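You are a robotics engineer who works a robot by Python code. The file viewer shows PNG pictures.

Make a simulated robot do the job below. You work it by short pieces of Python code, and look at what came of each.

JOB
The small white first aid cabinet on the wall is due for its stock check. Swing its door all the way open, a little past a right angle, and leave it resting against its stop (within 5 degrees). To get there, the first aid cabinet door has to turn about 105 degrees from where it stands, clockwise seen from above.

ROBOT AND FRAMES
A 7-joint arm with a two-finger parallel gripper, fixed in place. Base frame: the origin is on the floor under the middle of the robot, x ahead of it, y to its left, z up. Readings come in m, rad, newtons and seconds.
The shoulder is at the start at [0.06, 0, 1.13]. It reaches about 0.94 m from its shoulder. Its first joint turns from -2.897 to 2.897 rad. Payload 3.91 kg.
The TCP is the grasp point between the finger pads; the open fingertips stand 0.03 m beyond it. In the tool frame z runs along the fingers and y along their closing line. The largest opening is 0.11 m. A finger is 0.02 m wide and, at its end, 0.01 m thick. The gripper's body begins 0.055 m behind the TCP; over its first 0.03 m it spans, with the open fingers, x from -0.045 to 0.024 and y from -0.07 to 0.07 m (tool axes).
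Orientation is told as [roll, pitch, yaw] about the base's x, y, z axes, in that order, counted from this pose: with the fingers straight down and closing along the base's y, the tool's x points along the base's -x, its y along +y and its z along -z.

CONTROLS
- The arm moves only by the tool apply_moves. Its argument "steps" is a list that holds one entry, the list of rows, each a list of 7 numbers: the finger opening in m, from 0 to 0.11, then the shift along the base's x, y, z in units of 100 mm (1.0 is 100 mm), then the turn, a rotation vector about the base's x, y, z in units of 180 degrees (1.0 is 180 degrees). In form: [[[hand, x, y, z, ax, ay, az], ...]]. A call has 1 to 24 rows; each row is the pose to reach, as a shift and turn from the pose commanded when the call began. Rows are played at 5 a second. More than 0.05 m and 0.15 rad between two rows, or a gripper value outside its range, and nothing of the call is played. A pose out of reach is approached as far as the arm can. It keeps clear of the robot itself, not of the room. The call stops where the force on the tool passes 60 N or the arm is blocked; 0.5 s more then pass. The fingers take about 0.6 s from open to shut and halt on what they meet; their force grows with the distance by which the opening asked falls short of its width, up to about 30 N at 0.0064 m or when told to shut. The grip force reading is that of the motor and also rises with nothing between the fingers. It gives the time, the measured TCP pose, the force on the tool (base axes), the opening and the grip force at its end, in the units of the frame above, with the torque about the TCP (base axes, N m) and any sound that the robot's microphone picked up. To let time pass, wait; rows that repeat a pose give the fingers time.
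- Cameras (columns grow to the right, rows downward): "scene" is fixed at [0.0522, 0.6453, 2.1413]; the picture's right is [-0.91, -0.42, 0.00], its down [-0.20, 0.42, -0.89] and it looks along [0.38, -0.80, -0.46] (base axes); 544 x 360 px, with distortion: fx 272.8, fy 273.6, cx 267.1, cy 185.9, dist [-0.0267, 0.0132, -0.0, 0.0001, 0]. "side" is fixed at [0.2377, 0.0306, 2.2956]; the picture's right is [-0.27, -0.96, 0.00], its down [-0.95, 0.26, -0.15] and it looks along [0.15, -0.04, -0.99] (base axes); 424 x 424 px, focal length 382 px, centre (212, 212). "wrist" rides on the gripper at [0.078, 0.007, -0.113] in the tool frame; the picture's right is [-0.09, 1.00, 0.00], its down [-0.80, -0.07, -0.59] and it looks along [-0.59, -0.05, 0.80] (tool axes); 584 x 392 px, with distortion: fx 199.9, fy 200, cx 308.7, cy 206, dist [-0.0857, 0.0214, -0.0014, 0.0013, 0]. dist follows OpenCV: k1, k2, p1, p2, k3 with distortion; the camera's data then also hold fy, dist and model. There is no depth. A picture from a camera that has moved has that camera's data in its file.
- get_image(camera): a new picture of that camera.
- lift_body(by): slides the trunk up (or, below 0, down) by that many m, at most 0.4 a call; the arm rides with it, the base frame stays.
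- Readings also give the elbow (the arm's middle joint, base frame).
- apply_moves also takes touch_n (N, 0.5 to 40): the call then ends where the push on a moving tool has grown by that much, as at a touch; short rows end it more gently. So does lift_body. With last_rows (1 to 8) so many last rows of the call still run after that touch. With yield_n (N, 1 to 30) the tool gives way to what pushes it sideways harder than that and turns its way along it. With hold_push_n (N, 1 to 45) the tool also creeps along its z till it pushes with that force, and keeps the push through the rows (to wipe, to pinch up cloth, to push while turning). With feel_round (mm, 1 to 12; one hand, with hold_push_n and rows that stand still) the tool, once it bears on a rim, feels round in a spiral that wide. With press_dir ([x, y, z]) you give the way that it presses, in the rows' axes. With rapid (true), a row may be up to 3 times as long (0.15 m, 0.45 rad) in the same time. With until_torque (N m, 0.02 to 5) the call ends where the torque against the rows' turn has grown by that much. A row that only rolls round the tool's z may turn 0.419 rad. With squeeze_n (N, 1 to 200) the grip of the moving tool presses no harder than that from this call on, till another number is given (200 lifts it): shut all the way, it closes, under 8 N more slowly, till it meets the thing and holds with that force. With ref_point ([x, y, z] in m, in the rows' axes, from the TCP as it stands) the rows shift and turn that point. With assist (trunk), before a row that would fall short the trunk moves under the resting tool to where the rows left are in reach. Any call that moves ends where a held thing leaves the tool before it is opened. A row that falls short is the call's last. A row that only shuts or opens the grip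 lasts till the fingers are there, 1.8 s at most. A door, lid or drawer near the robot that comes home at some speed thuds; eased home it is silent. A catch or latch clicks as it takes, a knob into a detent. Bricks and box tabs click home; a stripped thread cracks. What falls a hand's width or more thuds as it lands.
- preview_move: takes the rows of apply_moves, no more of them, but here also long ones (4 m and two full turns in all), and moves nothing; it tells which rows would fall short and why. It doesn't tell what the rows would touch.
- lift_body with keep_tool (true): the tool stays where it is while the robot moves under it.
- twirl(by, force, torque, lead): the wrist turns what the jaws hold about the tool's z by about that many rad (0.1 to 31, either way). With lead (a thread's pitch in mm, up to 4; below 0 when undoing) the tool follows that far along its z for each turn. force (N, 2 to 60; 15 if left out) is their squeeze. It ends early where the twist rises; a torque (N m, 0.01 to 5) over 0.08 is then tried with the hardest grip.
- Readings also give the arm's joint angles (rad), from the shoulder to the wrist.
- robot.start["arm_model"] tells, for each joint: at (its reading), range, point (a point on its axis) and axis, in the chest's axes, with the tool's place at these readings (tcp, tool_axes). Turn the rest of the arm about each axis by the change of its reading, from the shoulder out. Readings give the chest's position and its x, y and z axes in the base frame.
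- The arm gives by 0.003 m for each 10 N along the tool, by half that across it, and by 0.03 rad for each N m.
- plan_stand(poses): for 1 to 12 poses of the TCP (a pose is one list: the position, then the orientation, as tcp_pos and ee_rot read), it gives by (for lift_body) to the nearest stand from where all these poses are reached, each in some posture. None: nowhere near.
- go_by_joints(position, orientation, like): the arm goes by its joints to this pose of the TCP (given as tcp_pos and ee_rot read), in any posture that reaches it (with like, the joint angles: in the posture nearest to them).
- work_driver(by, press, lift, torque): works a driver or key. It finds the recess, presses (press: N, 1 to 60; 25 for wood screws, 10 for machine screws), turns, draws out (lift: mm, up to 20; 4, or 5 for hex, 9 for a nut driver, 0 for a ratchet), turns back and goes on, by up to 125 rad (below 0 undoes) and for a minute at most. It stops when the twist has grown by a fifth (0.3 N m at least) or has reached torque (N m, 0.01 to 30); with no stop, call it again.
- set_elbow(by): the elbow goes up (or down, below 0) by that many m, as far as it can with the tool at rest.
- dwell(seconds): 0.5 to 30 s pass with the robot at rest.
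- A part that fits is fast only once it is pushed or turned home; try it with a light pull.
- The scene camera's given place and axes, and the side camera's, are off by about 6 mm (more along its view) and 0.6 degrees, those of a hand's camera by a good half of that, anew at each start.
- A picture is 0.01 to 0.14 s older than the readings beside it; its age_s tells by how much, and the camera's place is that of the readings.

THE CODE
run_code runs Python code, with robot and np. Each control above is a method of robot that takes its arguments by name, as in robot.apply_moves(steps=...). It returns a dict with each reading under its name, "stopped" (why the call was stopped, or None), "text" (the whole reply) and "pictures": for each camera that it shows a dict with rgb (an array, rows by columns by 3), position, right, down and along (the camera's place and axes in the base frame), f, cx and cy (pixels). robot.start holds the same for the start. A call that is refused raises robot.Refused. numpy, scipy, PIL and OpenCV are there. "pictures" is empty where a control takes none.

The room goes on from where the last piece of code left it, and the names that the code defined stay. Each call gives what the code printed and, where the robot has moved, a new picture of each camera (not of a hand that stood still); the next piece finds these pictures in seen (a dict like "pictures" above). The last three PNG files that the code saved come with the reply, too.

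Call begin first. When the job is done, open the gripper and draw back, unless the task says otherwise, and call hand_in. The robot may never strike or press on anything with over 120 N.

Request:
begin()

```text
The code runs in /workdir/runs/start0.
time: 0.0
tcp_pos: [0.452, -0.0213, 1.2337]
ee_rot: [0.0, 0.0, 0.001]
force: [0.2, -0.6, -0.2]
moment: [-0.02, 0.01, 0.05]
width: 0.1098
grasp_force: 0.0
joint angles: [-0.047, 0.026, -0.101, 1.852, 0.003, 1.264, -0.056]
elbow: [0.1074, -0.0019, 1.5093]
trunk travel left (down, up): [-0.575, 0.035]
chest position: [-0.0016, -0.0004, 1.1304]
chest axes: [[1.0, 0.0, 0.0], [0.0, 1.0, -0.0001], [0.0, 0.0001, 1.0]]
at 0 s; pictures: scene, wrist, side
```

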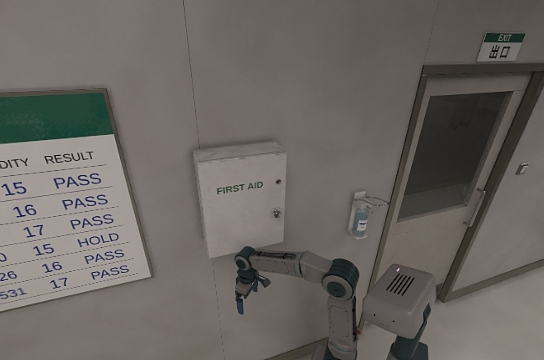

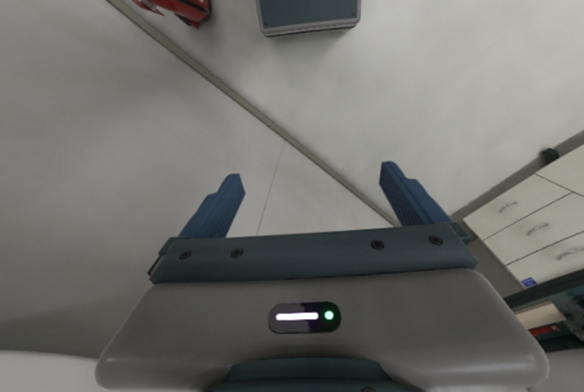

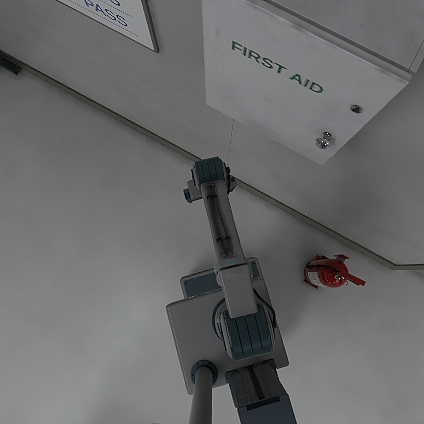

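```python
from PIL import Image
import cv2
s=robot.start
for k,v in s.items():
    if k not in('pictures','text'): print(k,v)
for n,p in s['pictures'].items():
    print(n,{k:v for k,v in p.items() if k!='rgb'})
def up(rgb,box,sc,name):
    im=Image.fromarray(rgb).crop(box)
    im=im.resize((im.width*sc,im.height*sc),Image.BICUBIC); im.save(name)
up(s['pictures']['scene']['rgb'],(180,125,310,275),7,'a.png')
up(s['pictures']['side']['rgb'],(190,0,424,190),5,'b.png')
```

```text
stopped None
time 0.0
tcp_pos [0.452, -0.0213, 1.2337]
ee_rot [0.0, 0.0, 0.001]
force [0.2, -0.6, -0.2]
moment [-0.02, 0.01, 0.05]
width 0.1098
grasp_force 0.0
joint angles [-0.047, 0.026, -0.101, 1.852, 0.003, 1.264, -0.056]
elbow [0.1074, -0.0019, 1.5093]
trunk travel left (down, up) [-0.575, 0.035]
chest position [-0.0016, -0.0004, 1.1304]
chest axes [[1.0, 0.0, 0.0], [0.0, 1.0, -0.0001], [0.0, 0.0001, 1.0]]
arm_model {'at': [-0.0473, 0.02705, -0.10175, 1.85127, 0.00279, 1.26362, -0.05533], 'range': [[-2.86234, 2.86234], [-1.46608, 2.05949], [-2.56563, 2.56563], [0.03491, 2.56563], [-2.86234, 2.86234], [-2.00713, 2.00713], [-3.00197, 3.00197]], 'point': [[0.06, -0.0001, -0.1599], [0.06, -0.0001, 0.0001], [0.063, 0.0001, 0.114], [0.1079, -0.0017, 0.3789], [0.2259, -0.0081, 0.3811], [0.4524, -0.0206, 0.3091], [0.4524, -0.0206, 0.2391]], 'axis': [[0.0, 0.0001, -1.0], [-0.0472, 0.9989, 0.0001], [0.0269, 0.0012, 0.9996], [0.0544, 0.9985, -0.0027], [0.9517, -0.0527, -0.3025], [0.0553, 0.9985, 0.0], [-0.0001, 0.0001, -1.0]], 'slides': [False, False, False, False, False, False, False], 'tcp': [0.4524, -0.0206, 0.1041], 'tool_axes': [[-1.0, 0.0, 0.0001], [0.0, 1.0, 0.0001], [-0.0001, 0.0001, -1.0]]}
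scene {'position': array([0.0522, 0.6453, 2.1413]), 'right': array([-0.9058, -0.4237,  0.    ]), 'down': array([-0.1952,  0.4173, -0.8876]), 'along': array([ 0.3761, -0.8039, -0.4607]), 'f': 272.8, 'cx': 267.1, 'cy': 185.9, 'fy': 273.6, 'dist': array([-0.0267,  0.0132, -0.    ,  0.0001,  0.    ]), 'model': 'radial', 'age_s': 0.102}
wrist {'position': array([ 0.3753, -0.0145,  1.3469]), 'right': array([0.0885, 0.9961, 0.0014]), 'down': array([ 0.8009, -0.072 ,  0.5946]), 'along': array([ 0.5923, -0.0515, -0.8041]), 'f': 199.9, 'cx': 308.7, 'cy': 206.0, 'fy': 200.0, 'dist': array([-0.0857,  0.0214, -0.0014,  0.0013,  0.    ]), 'model': 'radial', 'age_s': 0.045}
side {'position': array([0.2377, 0.0306, 2.2956]), 'right': array([-0.2672, -0.9636,  0.    ]), 'down': array([-0.952 ,  0.2639, -0.1549]), 'along': array([ 0.1492, -0.0414, -0.9879]), 'f': 381.7, 'cx': 212.0, 'cy': 212.0, 'age_s': 0.088}
at 0 s; pictures: a.png, b.png
```

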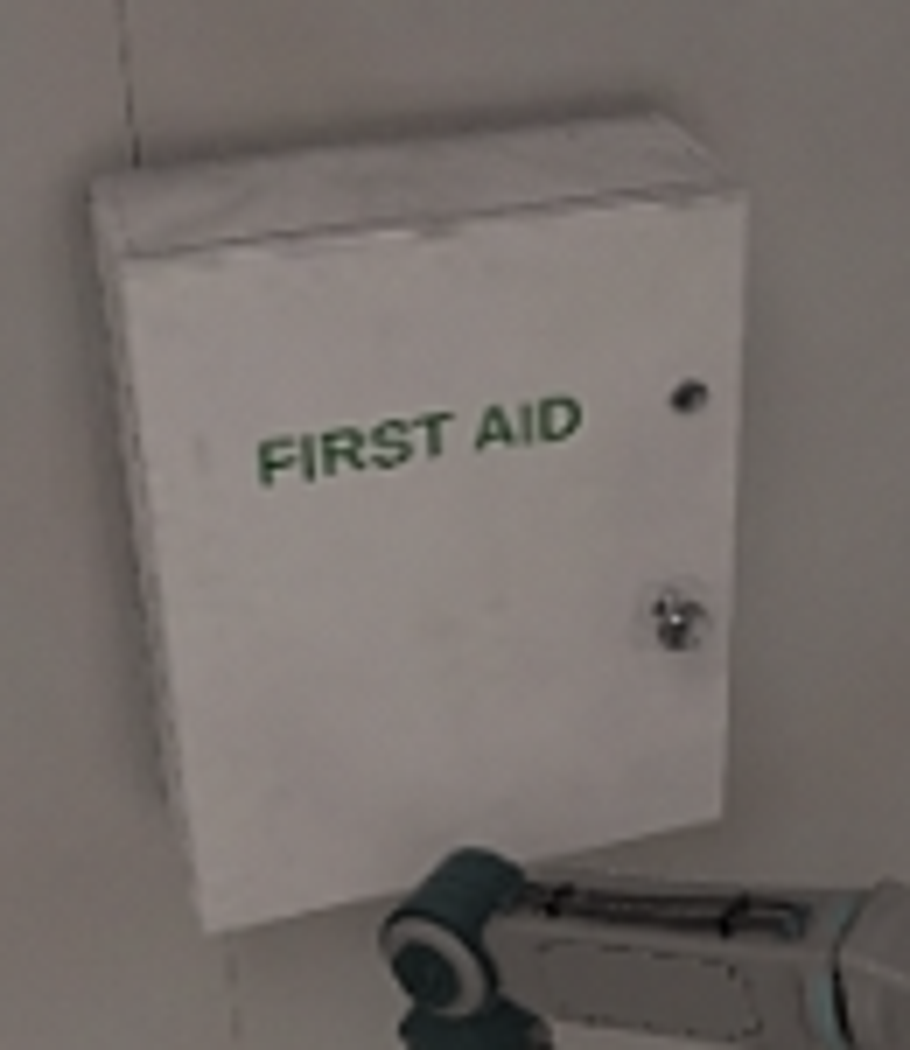

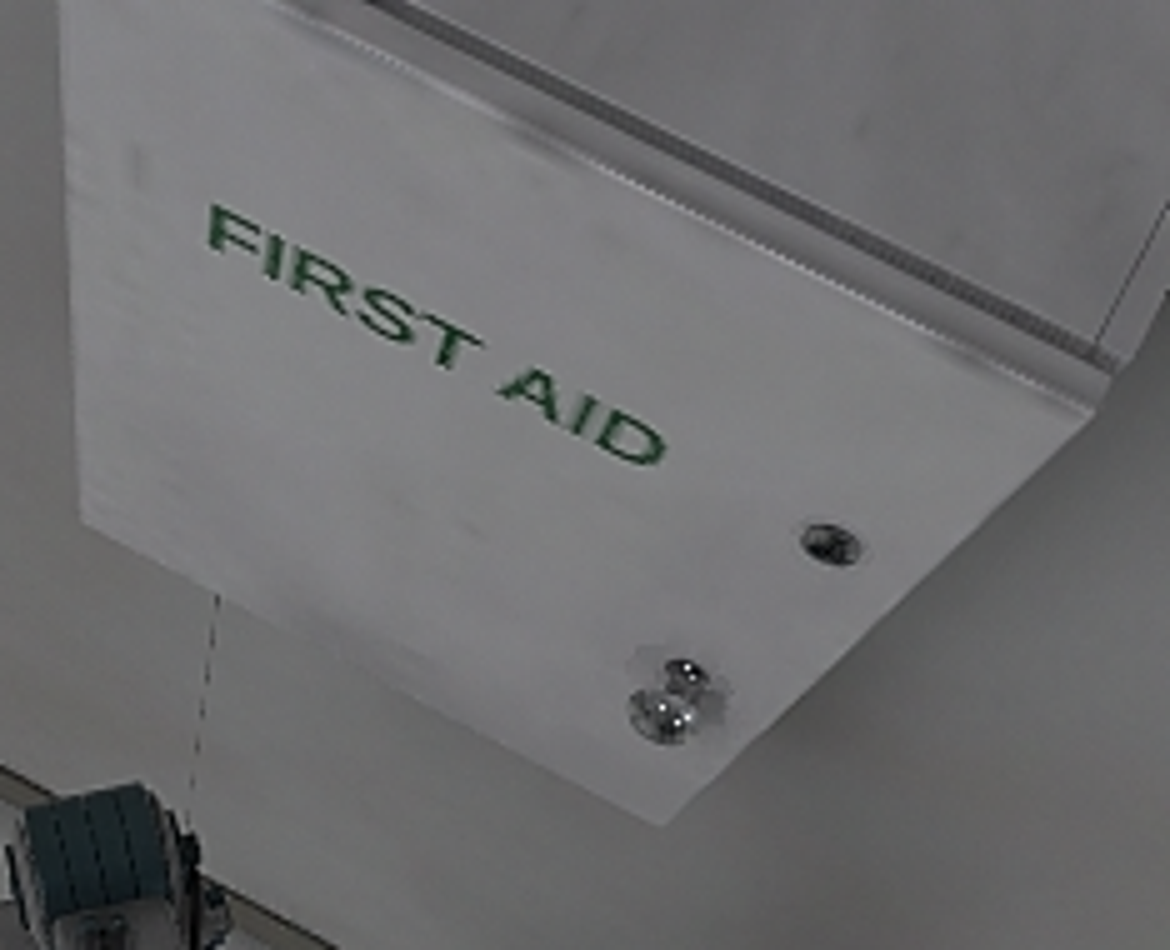

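```python
def ray(p,uv):
    K=np.array([[p['f'],0,p['cx']],[0,p.get('fy',p['f']),p['cy']],[0,0,1.]])
    d=np.array(p.get('dist',np.zeros(5)),float)
    xy=cv2.undistortPointsIter(np.array([[uv]],float),K,d,None,None,(3,100,1e-9))[0,0]
    v=xy[0]*np.array(p['right'])+xy[1]*np.array(p['down'])+np.array(p['along'])
    return np.array(p['position'],float),v/np.linalg.norm(v)
def proj(p,X):
    X=np.atleast_2d(np.array(X,float))
    K=np.array([[p['f'],0,p['cx']],[0,p.get('fy',p['f']),p['cy']],[0,0,1.]])
    d=np.array(p.get('dist',np.zeros(5)),float)
    R=np.array([p['right'],p['down'],p['along']])
    Xc=(X-p['position'])@R.T
    return cv2.projectPoints(Xc,np.zeros(3),np.zeros(3),K,d)[0][:,0]
def tri(rs):
    A=np.zeros((3,3));b=np.zeros(3)
    for o,v in rs:
        M=np.eye(3)-np.outer(v,v);A+=M;b+=M@o
    X=np.linalg.solve(A,b)
    return X,[float(np.linalg.norm((np.eye(3)-np.outer(v,v))@(X-o))) for o,v in rs]
P0=s['pictures']
sc=lambda x,y:(180+x/7-.5,125+y/7-.5)
sd=lambda x,y:(190+x/5-.5,y/5-.5)
pts={'BL':((207,934),(82,520)),'BR':((722,818),(663,827)),'TR':((748,197),(1096,412)),'lock':((688,396),(830,545)),'knob':((678,630),(662,716)),'F':((262,446),(213,206)),'Dr':((582,415),(665,452))}
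for k,(a,b) in pts.items():
    X,e=tri([ray(P0['scene'],sc(*a)),ray(P0['side'],sd(*b))]);print(k,X.round(4),np.round(e,4))
```

```text
BL [ 0.6762 -0.0761  1.31  ] [0.0042 0.0042]
BR [ 0.4301 -0.3327  1.2977] [0.003 0.003]
TR [ 0.4296 -0.3369  1.7497] [0.0043 0.0043]
lock [ 0.4502 -0.3041  1.6309] [0.0032 0.0032]
knob [ 0.444  -0.2824  1.4782] [0.0025 0.0025]
F [ 0.6301 -0.1193  1.6466] [0.0046 0.0046]
Dr [ 0.5002 -0.2579  1.6293] [0.0047 0.0047]
at 0 s; pictures: none, as the robot has not moved
```

```python
from scipy.spatial.transform import Rotation as Rot, Slerp
R0=np.diag([-1.,1,-1])
def R_from(e): return Rot.from_euler('xyz',e).as_matrix()@R0
def e_from(R): return Rot.from_matrix(R@R0.T).as_euler('xyz')
def Rtool(head,roll=0,pitch=0):
    # head: deg heading of fingers; roll 0 = camera below; pitch>0 fingers up
    h=np.radians(head);p=np.radians(pitch)
    z=np.array([np.cos(h)*np.cos(p),np.sin(h)*np.cos(p),np.sin(p)]);y=np.array([-np.sin(h),np.cos(h),0]);x=np.cross(y,z)
    return np.column_stack([x,y,z])@Rot.from_euler('z',roll,degrees=True).as_matrix()
last=dict(s)
def cur(): return np.array(last['tcp_pos']),R_from(last['ee_rot'])
def rows_to(wps,hand,p0=None,Rs=None,dl=0.04,da=0.12):
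    if p0 is None: p0,Rs=cur()
    out=[];pa,Ra=p0,Rs
    for pb,Rb in wps:
        pb=np.array(pb,float)
        rv=Rot.from_matrix(Rb@Ra.T).as_rotvec()
        n=max(1,int(np.ceil(max(np.linalg.norm(pb-pa)/dl,np.linalg.norm(rv)/da))))
        for i in range(1,n+1):
            t=i/n;p=pa+(pb-pa)*t;R=Rot.from_rotvec(rv*t).as_matrix()@Ra
            out.append([hand,*((p-p0)*10),*(Rot.from_matrix(R@Rs.T).as_rotvec()/np.pi)])
        pa,Ra=pb,Rb
    return [[float(v) for v in r] for r in out]
def show(r):
    global last
    last=r
    print({k:r.get(k) for k in('stopped','time','tcp_pos','ee_rot','force','moment','width','grasp_force','joint angles','elbow')})
    ex=[l for l in r['text'].split('\n') if l.split(':')[0] not in('time','tcp_pos','ee_rot','force','moment','width','grasp_force','joint angles','elbow','chest axes','chest position')]
    print('  ',ex)
    return r
H=np.array([0.676,-0.076,0]);u=np.array([-0.692,-0.722,0]);nrm=np.array([-0.722,0.692,0])
knob=np.array([0.444,-0.282,1.478])
for roll in (0,90,-90):
    Rg=Rtool(-43.8,roll)
    rows=rows_to([([0.36,-0.06,1.30],Rtool(-20,roll/2,-50)),(knob+nrm*0.13,Rg)],0.11)
    print(roll,len(rows),robot.preview_move(steps=[rows])['text'])
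```

```text
0 16 every row is in reach
90 23 every row is in reach
-90 17 every row is in reach
at 0 s; pictures: scene, wrist, side
```

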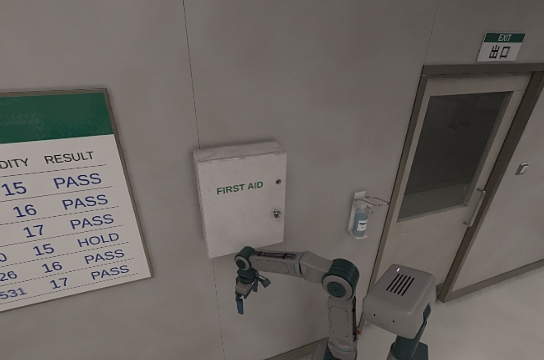

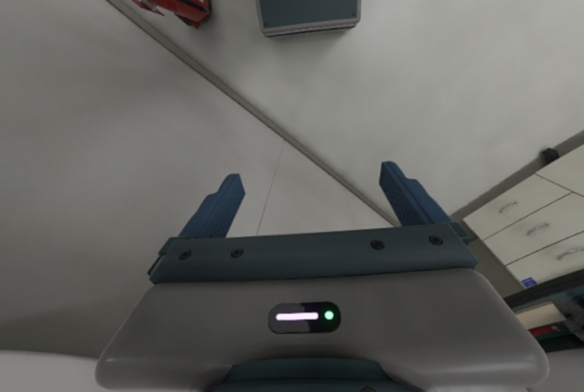

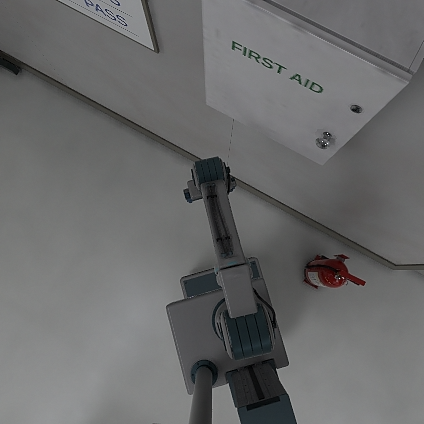

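```python
def Rz(d): return Rot.from_euler('z',d,degrees=True).as_matrix()
def arc(p,th,Hh=None):
    Hh=H if Hh is None else Hh
    return Hh+Rz(-th)@(np.array(p)-Hh)
for roll in (0,90,-90):
  for lag in (1.0,0.6):
    Rg=Rtool(-43.8,roll)
    g=knob+nrm*0.02
    wps=[([0.36,-0.06,1.30],Rtool(-20,roll/2,-50)),(knob+nrm*0.13,Rg),(g,Rg)]+[(arc(g,t),Rtool(-43.8-lag*t,roll)) for t in range(5,76,5)]
    rows=rows_to(wps,0.11,dl=9,da=9)
    print(roll,lag,len(rows),robot.preview_move(steps=[rows])['text'])
```

```text
0 1.0 18 every row is in reach
0 0.6 18 every row is in reach
90 1.0 18 would fall short: row 13 (row 13: the arm would meet the robot's body; short by 0.024 m and 5.533 rad; another posture of the arm reaches the last pose; with assist the robot looks for a place from which the rows are in reach)
90 0.6 18 every row is in reach
-90 1.0 18 every row is in reach
-90 0.6 18 every row is in reach
at 0 s; pictures: scene, wrist, side
```

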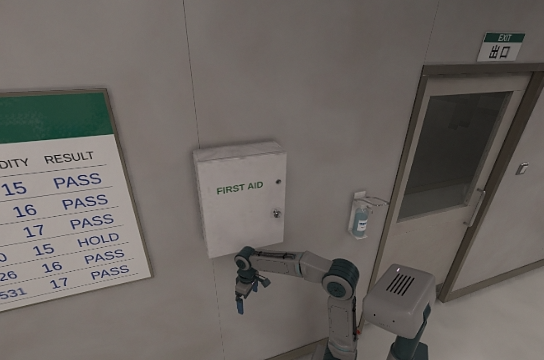

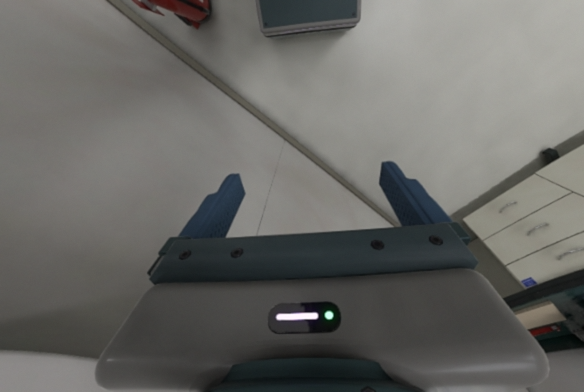

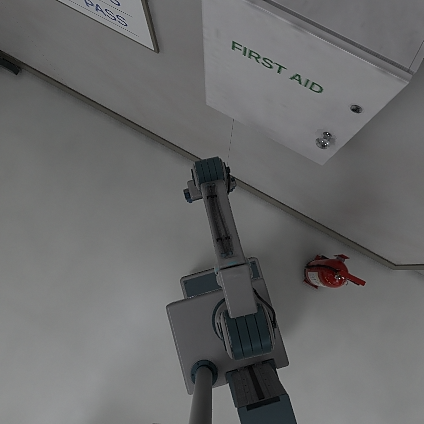

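```python
rows=rows_to([([0.36,-0.06,1.30],Rtool(-20,0,-50)),(knob+nrm*0.13,Rtool(-43.8,0))],0.11,dl=0.03,da=0.09)
print(len(rows))
r=show(robot.apply_moves(steps=[rows]))
```

```text
20
{'stopped': None, 'time': 6.2, 'tcp_pos': [0.3495, -0.1896, 1.4789], 'ee_rot': [1.71, -1.569, -2.473], 'force': [0.8, 0.0, 0.1], 'moment': [-0.04, 0.02, 0.02], 'width': 0.1098, 'grasp_force': 0.1, 'joint angles': [-0.653, -0.792, -0.386, 2.267, -1.815, 1.122, 1.51], 'elbow': [-0.1271, -0.1582, 1.4242]}
   ["joints allow a turn about the tool's z of: [1.571, -0.175]", 'trunk travel left (down, up): [-0.575, 0.035]']
at 6 s; pictures: scene, wrist, side
```

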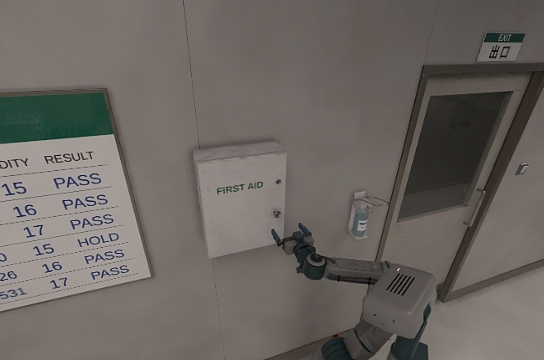

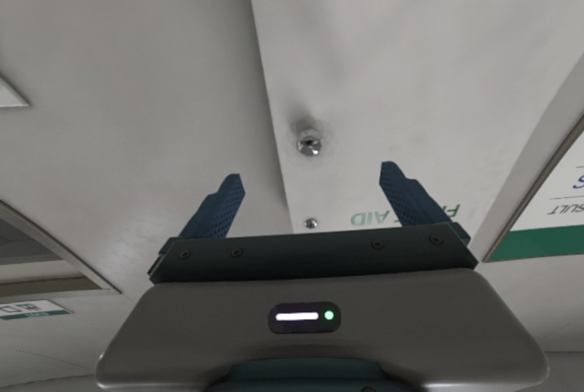

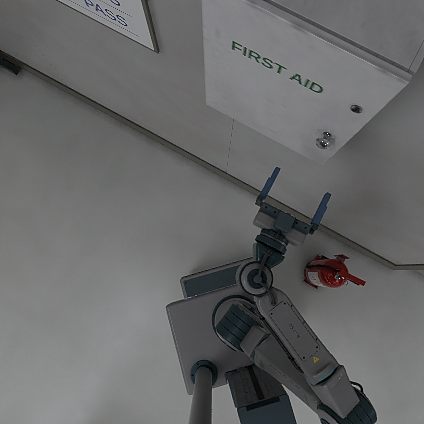

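```python
W1=seen['wrist']
up(W1['rgb'],(270,105,350,245),8,'a.png')
rows=rows_to([(knob+nrm*0.075-u*0.05+[0,0,0.02],Rtool(-58,0))],0.11,dl=0.02,da=0.06)
r=show(robot.apply_moves(steps=[rows]))
W2=robot.get_image(camera='wrist')['pictures']['wrist']
print(proj(W1,knob),proj(W2,knob))
c=proj(W2,knob)[0].astype(int)
box2=(c[0]-50,c[1]-50,c[0]+50,c[1]+50);print(box2)
up(W2['rgb'],box2,8,'b.png')
```

```text
{'stopped': None, 'time': 7.8, 'tcp_pos': [0.4273, -0.1957, 1.4968], 'ee_rot': [0.761, -1.568, -1.772], 'force': [-0.4, 1.1, -0.4], 'moment': [-0.02, 0.03, -0.04], 'width': 0.1098, 'grasp_force': 0.0, 'joint angles': [-0.661, -0.422, -0.496, 2.035, -1.796, 1.232, 1.665], 'elbow': [-0.0277, -0.0898, 1.4919]}
   ["joints allow a turn about the tool's z of: [1.396, -4.712]", 'trunk travel left (down, up): [-0.575, 0.035]']
[[307.85357093 138.96292273]] [[274.59588502 139.70941361]]
(np.int64(224), np.int64(89), np.int64(324), np.int64(189))
at 8 s; pictures: scene, wrist, side, a.png, b.png
```

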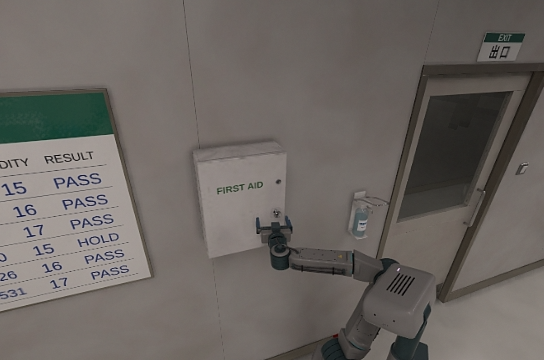

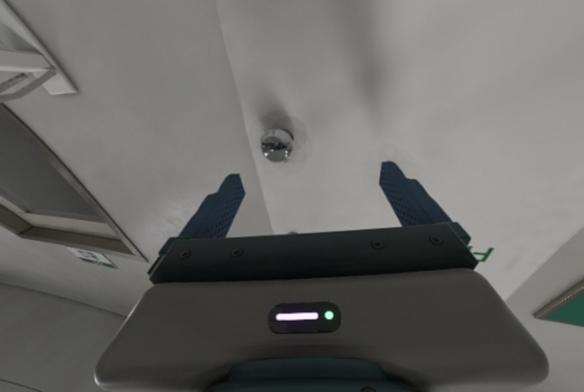

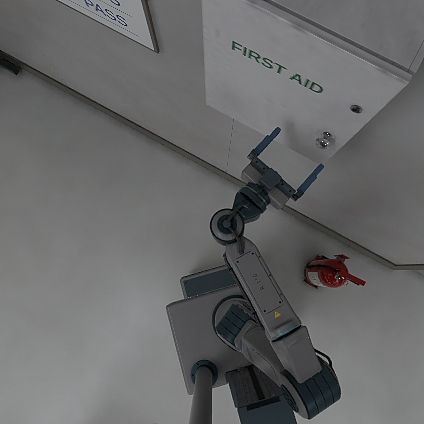

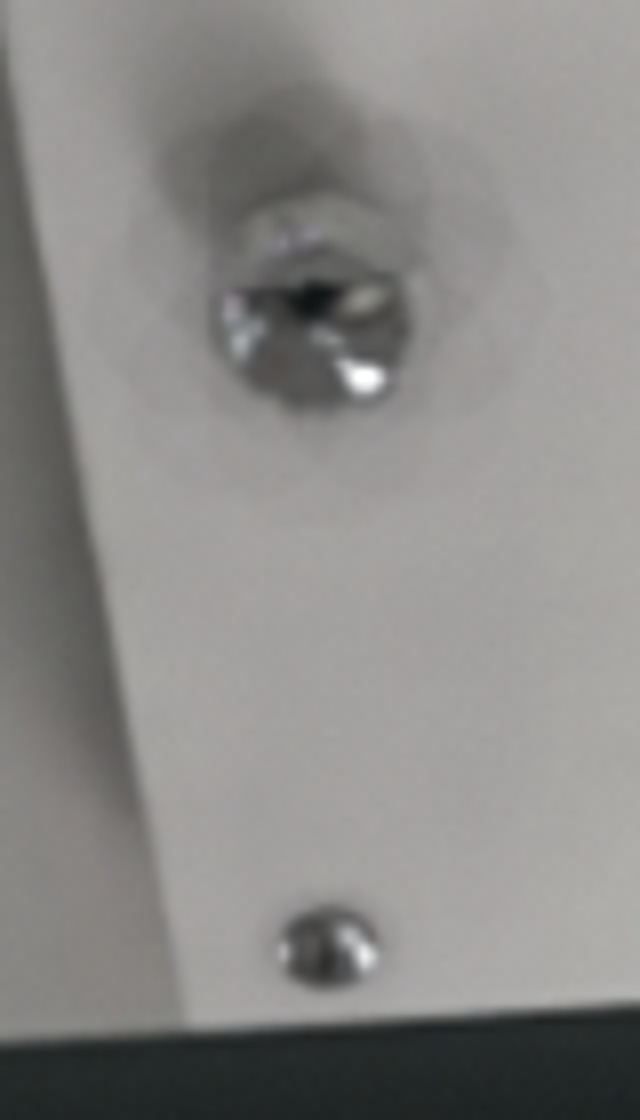

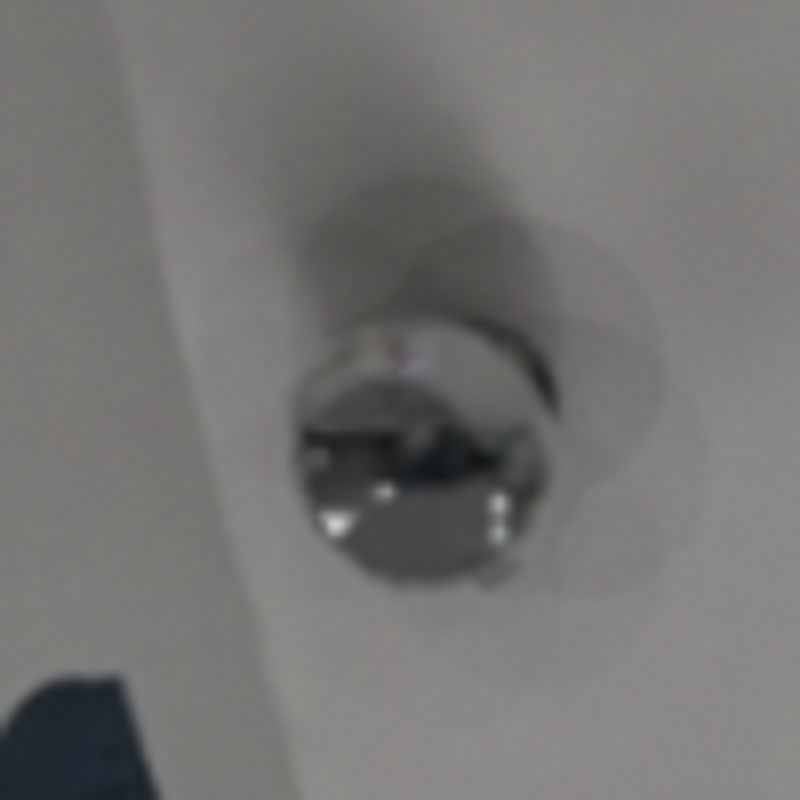

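```python
r1=ray(W1,(308.5,143.3));r2=ray(W2,(276,145.2));r3=ray(P0['side'],sd(662,716));r4=ray(P0['scene'],sc(678,630))
for rs in ([r1,r2],[r1,r2,r3],[r1,r2,r3,r4]):
    X,e=tri(rs);print(X.round(4),np.round(e,4), 'n',(X-H)@nrm,'u',(X-H)@u)
X,e=tri([r1,r2,r3])
print('dia',32*((X-W2['position'])@W2['along'])/200)
L,e=tri([ray(W1,(270+329/8-.5,105+948/8-.5)),ray(P0['side'],sd(830,545))]);print(L,e,(L-H)@nrm,(L-H)@u)
# side view: base of knob and head at same height
for nm,uv in (('head',sd(662,716)),('base',sd(688,676))):
    o,v=ray(P0['side'],uv);Y=o+v*(X[2]-o[2])/v[2];print(nm,Y,(Y-H)@nrm,(Y-H)@u)
up(seen['side']['rgb'],(300,115,350,165),16,'a.png')
up(P0['scene']['rgb'],(185,140,235,265),8,'b.png')
```

```text
[ 0.4444 -0.282   1.4836] [0. 0.] n 0.024670894646614202 u 0.30898839032421754
[ 0.4442 -0.2806  1.4832] [0.0009 0.0004 0.0012] n 0.025762491894730215 u 0.3080880367941458
[ 0.4428 -0.2797  1.4822] [0.0006 0.0009 0.0026 0.0031] n 0.027453110965506667 u 0.3084352496252828
dia 0.031231240086893486
[ 0.4528271  -0.30295398  1.63198968] [0.00023126093872546678, 0.00023126093872541888] 0.004078680236481041 0.3182964237930993
head [ 0.44517802 -0.27984829  1.48317397] 0.025590451427798856 0.30690727276191737
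base [ 0.45973736 -0.29674944  1.48317397] 0.00338301019976688 0.3090348432264628
at 8 s; pictures: a.png, b.png
```

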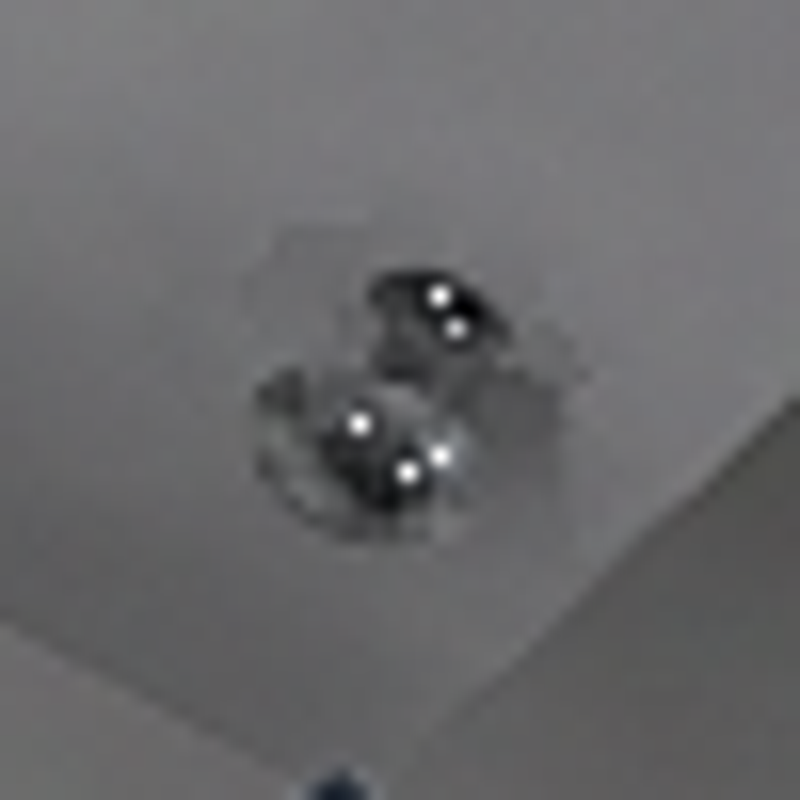

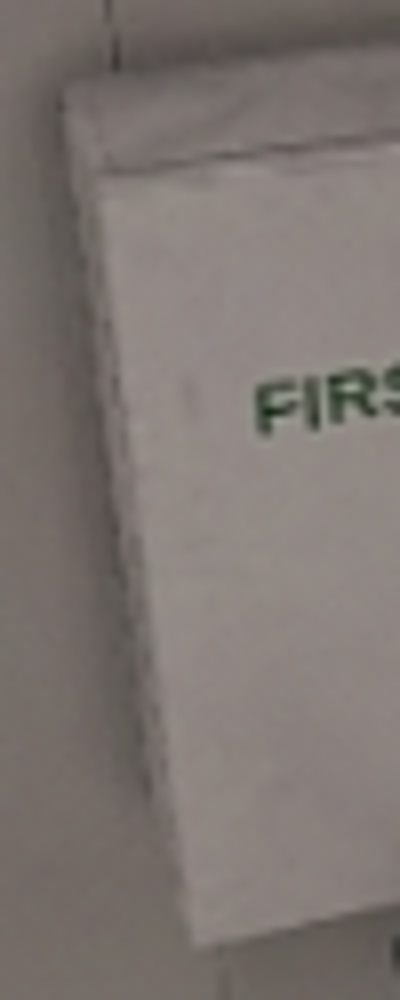

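```python
knob=np.array([0.4443,-0.2815,1.4832])
Rg=Rtool(-43.8,0)
r=show(robot.apply_moves(steps=[rows_to([(knob+nrm*0.07,Rg)],0.07,dl=0.02,da=0.06)]))
r=show(robot.apply_moves(steps=[rows_to([(knob+nrm*0.013,Rg)],0.07,dl=0.01,da=0.06)],touch_n=4))
W3=robot.get_image(camera='wrist')['pictures']['wrist']
S3=robot.get_image(camera='side')['pictures']['side']
print(proj(W3,knob),proj(W3,cur()[0]))
up(W3['rgb'],(220,110,400,250),5,'a.png')
up(S3['rgb'],(270,100,370,200),8,'b.png')
```

```text
{'stopped': None, 'time': 9.8, 'tcp_pos': [0.3926, -0.2326, 1.4856], 'ee_rot': [0.86, -1.568, -1.63], 'force': [-0.3, 1.6, -0.1], 'moment': [-0.02, -0.01, 0.01], 'width': 0.0698, 'grasp_force': 0.0, 'joint angles': [-0.668, -0.693, -0.56, 2.159, -1.901, 0.981, 1.545], 'elbow': [-0.0992, -0.1507, 1.4409]}
   ["joints allow a turn about the tool's z of: [2.094, -4.887]", 'trunk travel left (down, up): [-0.575, 0.035]']
{'stopped': "stopped in row 6: the force on the tool changed by as much as was asked; the commanded pose now lies on the row's line, as far along as the tool got", 'time': 12.9, 'tcp_pos': [0.4328, -0.2732, 1.4817], 'ee_rot': [-2.885, -1.563, 2.119], 'force': [0.0, 0.7, -0.8], 'moment': [0.0, -0.01, -0.04], 'width': 0.0698, 'grasp_force': 0.0, 'joint angles': [-0.737, -0.606, -0.754, 2.075, -2.009, 0.857, 1.62], 'elbow': [-0.0659, -0.1472, 1.4574]}
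   ["joints allow a turn about the tool's z of: [2.269, -5.934]", 'trunk travel left (down, up): [-0.574, 0.036]', "stopped in row 6: the force on the tool changed by as much as was asked; the commanded pose now lies on the row's line, as far along as the tool got"]
[[311.57965817 192.23469145]] [[308.82930997 201.80461591]]
at 13 s; pictures: scene, wrist, side, a.png, b.png
```

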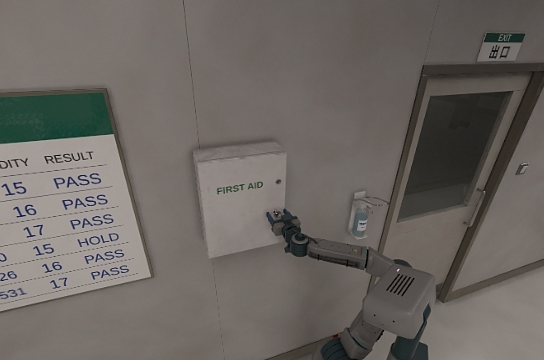

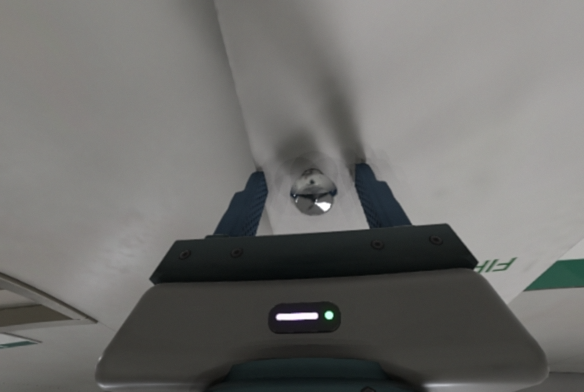

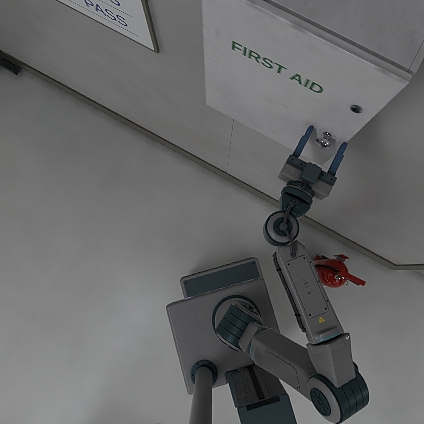

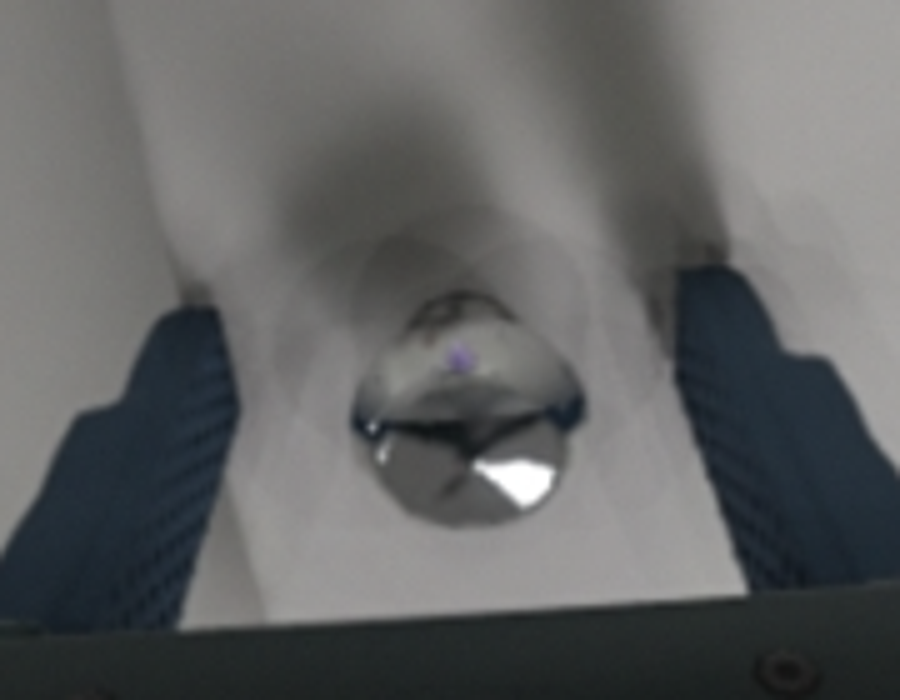

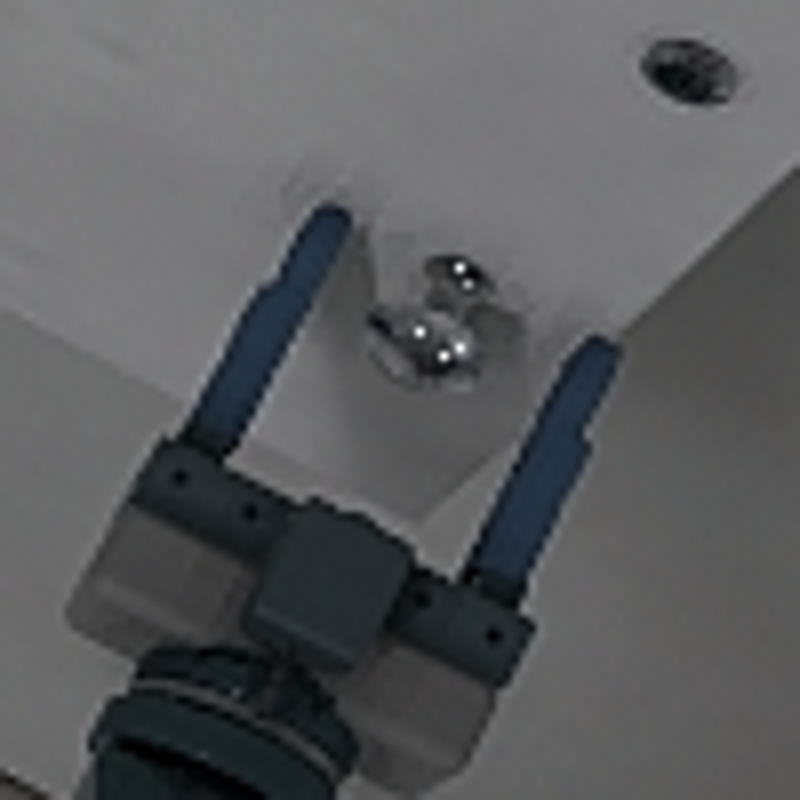

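```python
p,R=cur()
print((p-H)@nrm,(p-H)@u)
g=p+nrm*0.002-u*0.002+[0,0,0.0015]
r=show(robot.apply_moves(steps=[rows_to([(g,Rg)],0.07)*2]))
r=show(robot.apply_moves(steps=[[[0.045,0,0,0,0,0,0]]*2+[[0.0,0,0,0,0,0,0]]*5]))
W4=robot.get_image(camera='wrist')['pictures']['wrist']
S4=robot.get_image(camera='side')['pictures']['side']
up(W4['rgb'],(220,110,400,250),5,'a.png')
up(S4['rgb'],(270,100,370,200),8,'b.png')
```

```text
0.039128000000000024 0.31067279999999997
{'stopped': None, 'time': 13.9, 'tcp_pos': [0.4329, -0.27, 1.4821], 'ee_rot': [-1.028, -1.563, 0.264], 'force': [0.0, -0.2, 0.7], 'moment': [0.01, 0.0, -0.02], 'width': 0.0698, 'grasp_force': 0.1, 'joint angles': [-0.731, -0.602, -0.742, 2.068, -1.981, 0.859, 1.595], 'elbow': [-0.0667, -0.146, 1.4575]}
   ["joints allow a turn about the tool's z of: [2.269, -5.934]", 'trunk travel left (down, up): [-0.574, 0.036]']
{'stopped': None, 'time': 15.8, 'tcp_pos': [0.4333, -0.2696, 1.482], 'ee_rot': [-1.047, -1.561, 0.286], 'force': [0.4, 0.7, 0.6], 'moment': [0.02, -0.02, 0.01], 'width': 0.0343, 'grasp_force': 30.2, 'joint angles': [-0.733, -0.602, -0.742, 2.068, -1.981, 0.859, 1.595], 'elbow': [-0.0667, -0.146, 1.4575]}
   ['mean force: [0.24, 0.29, 0.32]', "joints allow a turn about the tool's z of: [2.269, -5.934]", 'trunk travel left (down, up): [-0.574, 0.036]']
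at 16 s; pictures: scene, wrist, side, a.png, b.png
```

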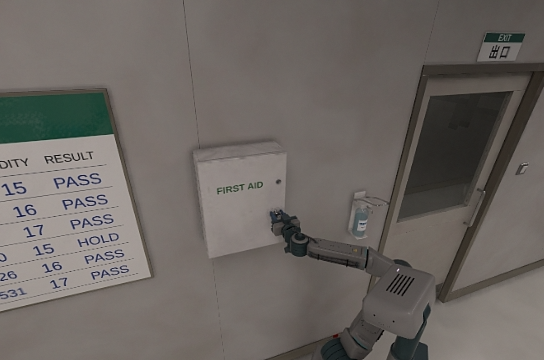

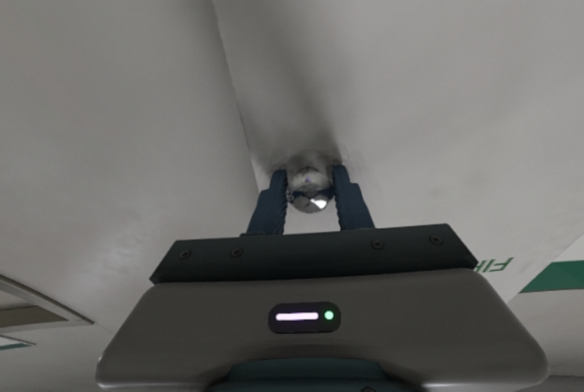

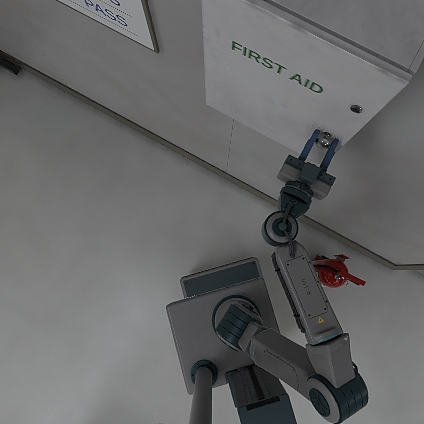

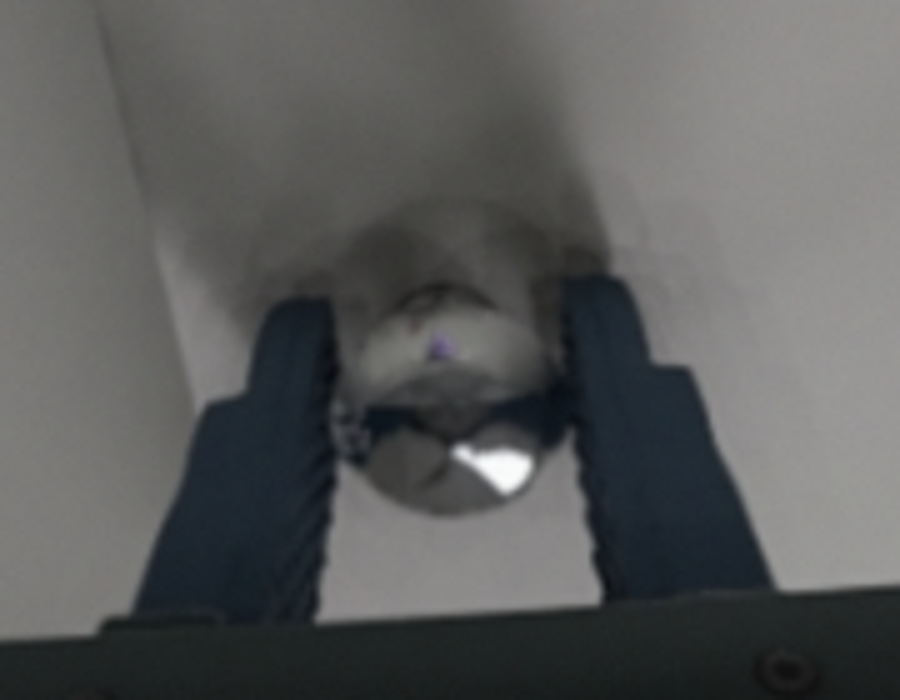

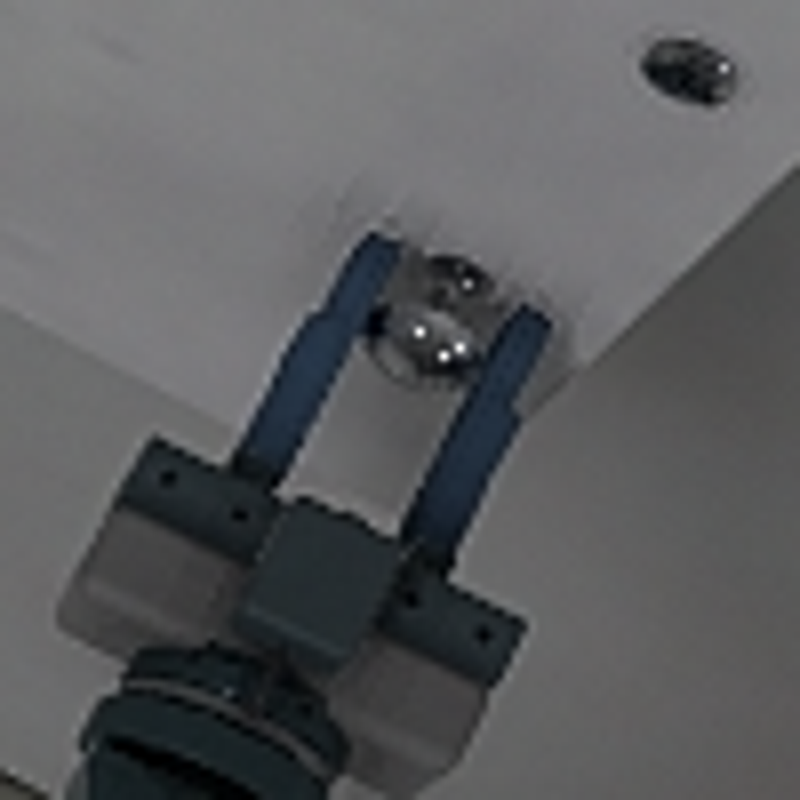

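```python
G0,RG0=cur()
log=[(0,G0.copy())]
def arcrows(dth,step,hand=0.0,Hh=None,lag=1.0):
    p,R=cur();n=int(np.ceil(abs(dth)/step))
    return rows_to([(arc(p,dth*i/n,Hh),Rz(-lag*dth*i/n)@R) for i in range(1,n+1)],hand,dl=9,da=9)
r=show(robot.apply_moves(steps=[arcrows(6,0.6)],touch_n=22))
```

```text
{'stopped': None, 'time': 18.2, 'tcp_pos': [0.4134, -0.2426, 1.4823], 'ee_rot': [-1.292, -1.564, 0.423], 'force': [3.3, 0.2, 1.2], 'moment': [-0.03, -0.04, -0.12], 'width': 0.0343, 'grasp_force': 29.3, 'joint angles': [-0.674, -0.576, -0.613, 2.112, -1.918, 1.026, 1.621], 'elbow': [-0.0675, -0.1334, 1.4652]}
   ["joints allow a turn about the tool's z of: [2.094, -4.712]", 'trunk travel left (down, up): [-0.574, 0.036]']
at 18 s; pictures: scene, wrist, side
```

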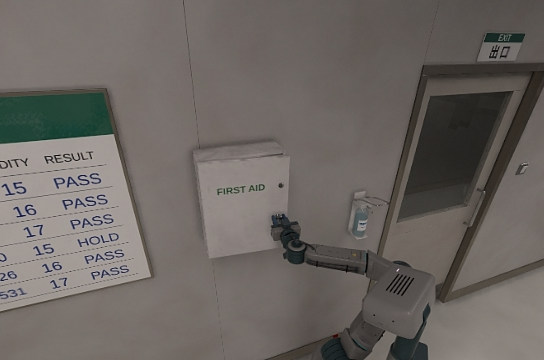

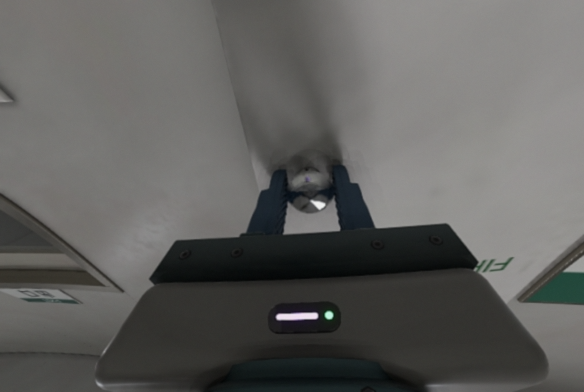

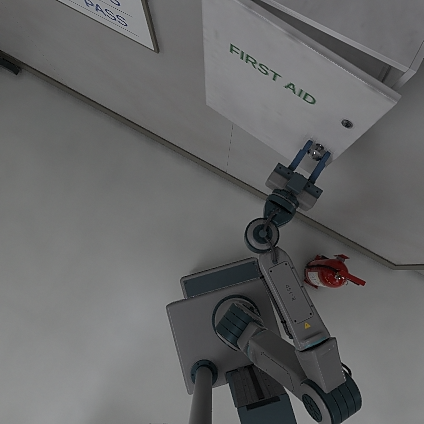

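```python
th=6
def rep():
    p,R=cur();rad=(p-H)*[1,1,0];rr=np.linalg.norm(rad);rad/=rr;tan=np.array([rad[1],-rad[0],0])
    F=np.array(last.get('mean force',last['force']))
    a0=np.degrees(np.arctan2(*(G0-H)[1::-1]));a=np.degrees(np.arctan2(rad[1],rad[0]))
    print('  >> ang %.1f r %.4f Frad %.1f Ftan %.1f Fz %.1f head %.1f'%((a0-a)%360,rr,F@rad,F@tan,F[2],np.degrees(np.arctan2(R[1,2],R[0,2]))))
    return F@rad,F@tan
rep()
for i in range(3):
    rows=arcrows(8,1.0)
    r=show(robot.apply_moves(steps=[rows+[rows[-1]]*2],touch_n=12));th+=8
    fr,ft=rep();log.append((th,cur()[0],fr,ft))
    if r['stopped'] or abs(fr)>9: break
```

```text
>> ang 6.2 r 0.3110 Frad -2.9 Ftan -1.6 Fz 1.2 head -49.8
{'stopped': None, 'time': 20.6, 'tcp_pos': [0.3932, -0.2034, 1.4824], 'ee_rot': [-1.078, -1.565, 0.069], 'force': [-2.2, -1.1, 0.2], 'moment': [-0.01, -0.04, -0.07], 'width': 0.0343, 'grasp_force': 30.4, 'joint angles': [-0.628, -0.522, -0.456, 2.131, -1.817, 1.253, 1.648], 'elbow': [-0.0603, -0.1095, 1.4721]}
   ['mean force: [-1.51, -1.34, -0.29]', "joints allow a turn about the tool's z of: [1.396, -4.712]", 'trunk travel left (down, up): [-0.574, 0.036]']
  >> ang 14.3 r 0.3102 Frad 1.9 Ftan -0.6 Fz -0.3 head -57.8
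{'stopped': None, 'time': 23.0, 'tcp_pos': [0.3771, -0.1636, 1.483], 'ee_rot': [-1.024, -1.564, -0.123], 'force': [-2.1, -0.5, 0.0], 'moment': [0.01, 0.03, 0.0], 'width': 0.0343, 'grasp_force': 29.9, 'joint angles': [-0.627, -0.452, -0.34, 2.117, -1.724, 1.48, 1.681], 'elbow': [-0.0382, -0.09, 1.4854]}
   ['mean force: [-1.3, -0.09, 0.27]', "joints allow a turn about the tool's z of: [1.222, -4.712]", 'trunk travel left (down, up): [-0.574, 0.036]']
  >> ang 22.2 r 0.3115 Frad 1.3 Ftan 0.3 Fz 0.3 head -65.7
{'stopped': None, 'time': 25.8, 'tcp_pos': [0.3672, -0.1211, 1.4833], 'ee_rot': [-0.781, -1.561, -0.506], 'force': [-2.9, -0.7, -1.1], 'moment': [0.02, 0.0, -0.13], 'width': 0.0343, 'grasp_force': 30.1, 'joint angles': [-0.618, -0.351, -0.23, 2.063, -1.623, 1.696, 1.714], 'elbow': [-0.0163, -0.0651, 1.4999]}
   ['mean force: [-1.27, -0.44, -0.09]', "joints allow a turn about the tool's z of: [1.222, -4.712]", 'trunk travel left (down, up): [-0.574, 0.036]']
  >> ang 30.3 r 0.3121 Frad 1.3 Ftan -0.3 Fz -0.1 head -73.7
at 26 s; pictures: scene, wrist, side
```

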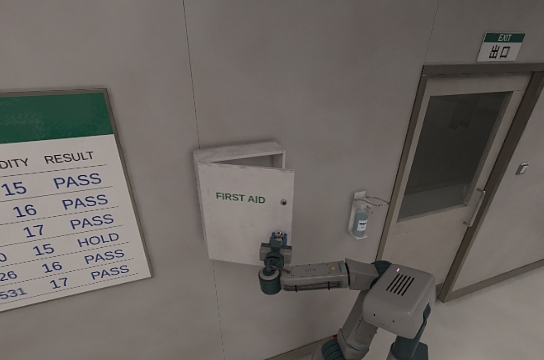

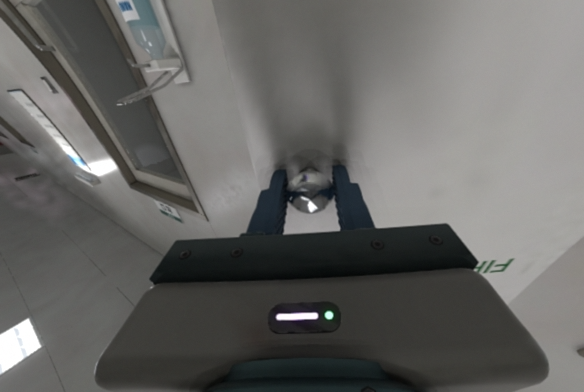

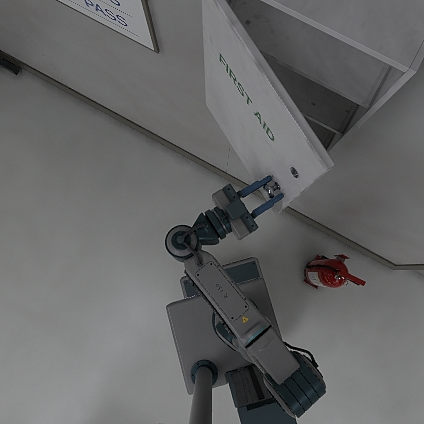

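```python
print(robot.preview_move(steps=[arcrows(40,2.0)])['text'])
for i in range(3):
    rows=arcrows(8,1.0)
    pv=robot.preview_move(steps=[rows])['text']
    if 'every row' not in pv: print(pv);break
    r=show(robot.apply_moves(steps=[rows+[rows[-1]]*2],touch_n=12));th+=8
    fr,ft=rep();log.append((th,cur()[0],fr,ft))
    if r['stopped'] or abs(fr)>9: break
```

```text
every row is in reach
{'stopped': None, 'time': 28.1, 'tcp_pos': [0.3631, -0.078, 1.4831], 'ee_rot': [-1.006, -1.564, -0.422], 'force': [-6.5, -0.8, -0.6], 'moment': [0.1, 0.11, -0.14], 'width': 0.0343, 'grasp_force': 30.0, 'joint angles': [-0.616, -0.23, -0.152, 1.977, -1.541, 1.895, 1.754], 'elbow': [0.0205, -0.0368, 1.5077]}
   ['mean force: [-6.3, -0.87, -0.55]', "joints allow a turn about the tool's z of: [1.222, -4.712]", 'trunk travel left (down, up): [-0.574, 0.036]']
  >> ang 38.2 r 0.3129 Frad 6.3 Ftan -0.8 Fz -0.6 head -81.8
{'stopped': None, 'time': 30.5, 'tcp_pos': [0.3655, -0.0335, 1.4833], 'ee_rot': [-0.56, -1.56, -1.009], 'force': [-6.7, -0.3, -4.6], 'moment': [0.12, -0.01, -0.27], 'width': 0.0343, 'grasp_force': 30.2, 'joint angles': [-0.108, -0.108, 0.363, 1.855, -1.431, 2.023, 1.773], 'elbow': [0.0532, 0.0107, 1.5093]}
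   ['mean force: [-7.55, 0.53, -6.3]', "joints allow a turn about the tool's z of: [1.222, -4.712]", 'trunk travel left (down, up): [-0.574, 0.036]']
  >> ang 46.4 r 0.3134 Frad 7.6 Ftan -0.5 Fz -6.3 head -89.9
{'stopped': None, 'time': 32.8, 'tcp_pos': [0.3738, 0.0094, 1.4813], 'ee_rot': [-0.395, -1.558, -1.321], 'force': [-9.4, 1.5, -6.3], 'moment': [0.0, 0.0, -0.36], 'width': 0.0343, 'grasp_force': 30.0, 'joint angles': [1.297, -0.26, 1.609, 1.7, -1.237, 1.99, 1.717], 'elbow': [0.0713, 0.1054, 1.4962]}
   ['mean force: [-9.61, 1.42, -6.23]', "joints allow a turn about the tool's z of: [2.443, -4.712]", 'trunk travel left (down, up): [-0.574, 0.036]']
  >> ang 54.4 r 0.3140 Frad 9.6 Ftan -1.2 Fz -6.2 head -98.3
at 33 s; pictures: scene, wrist, side
```

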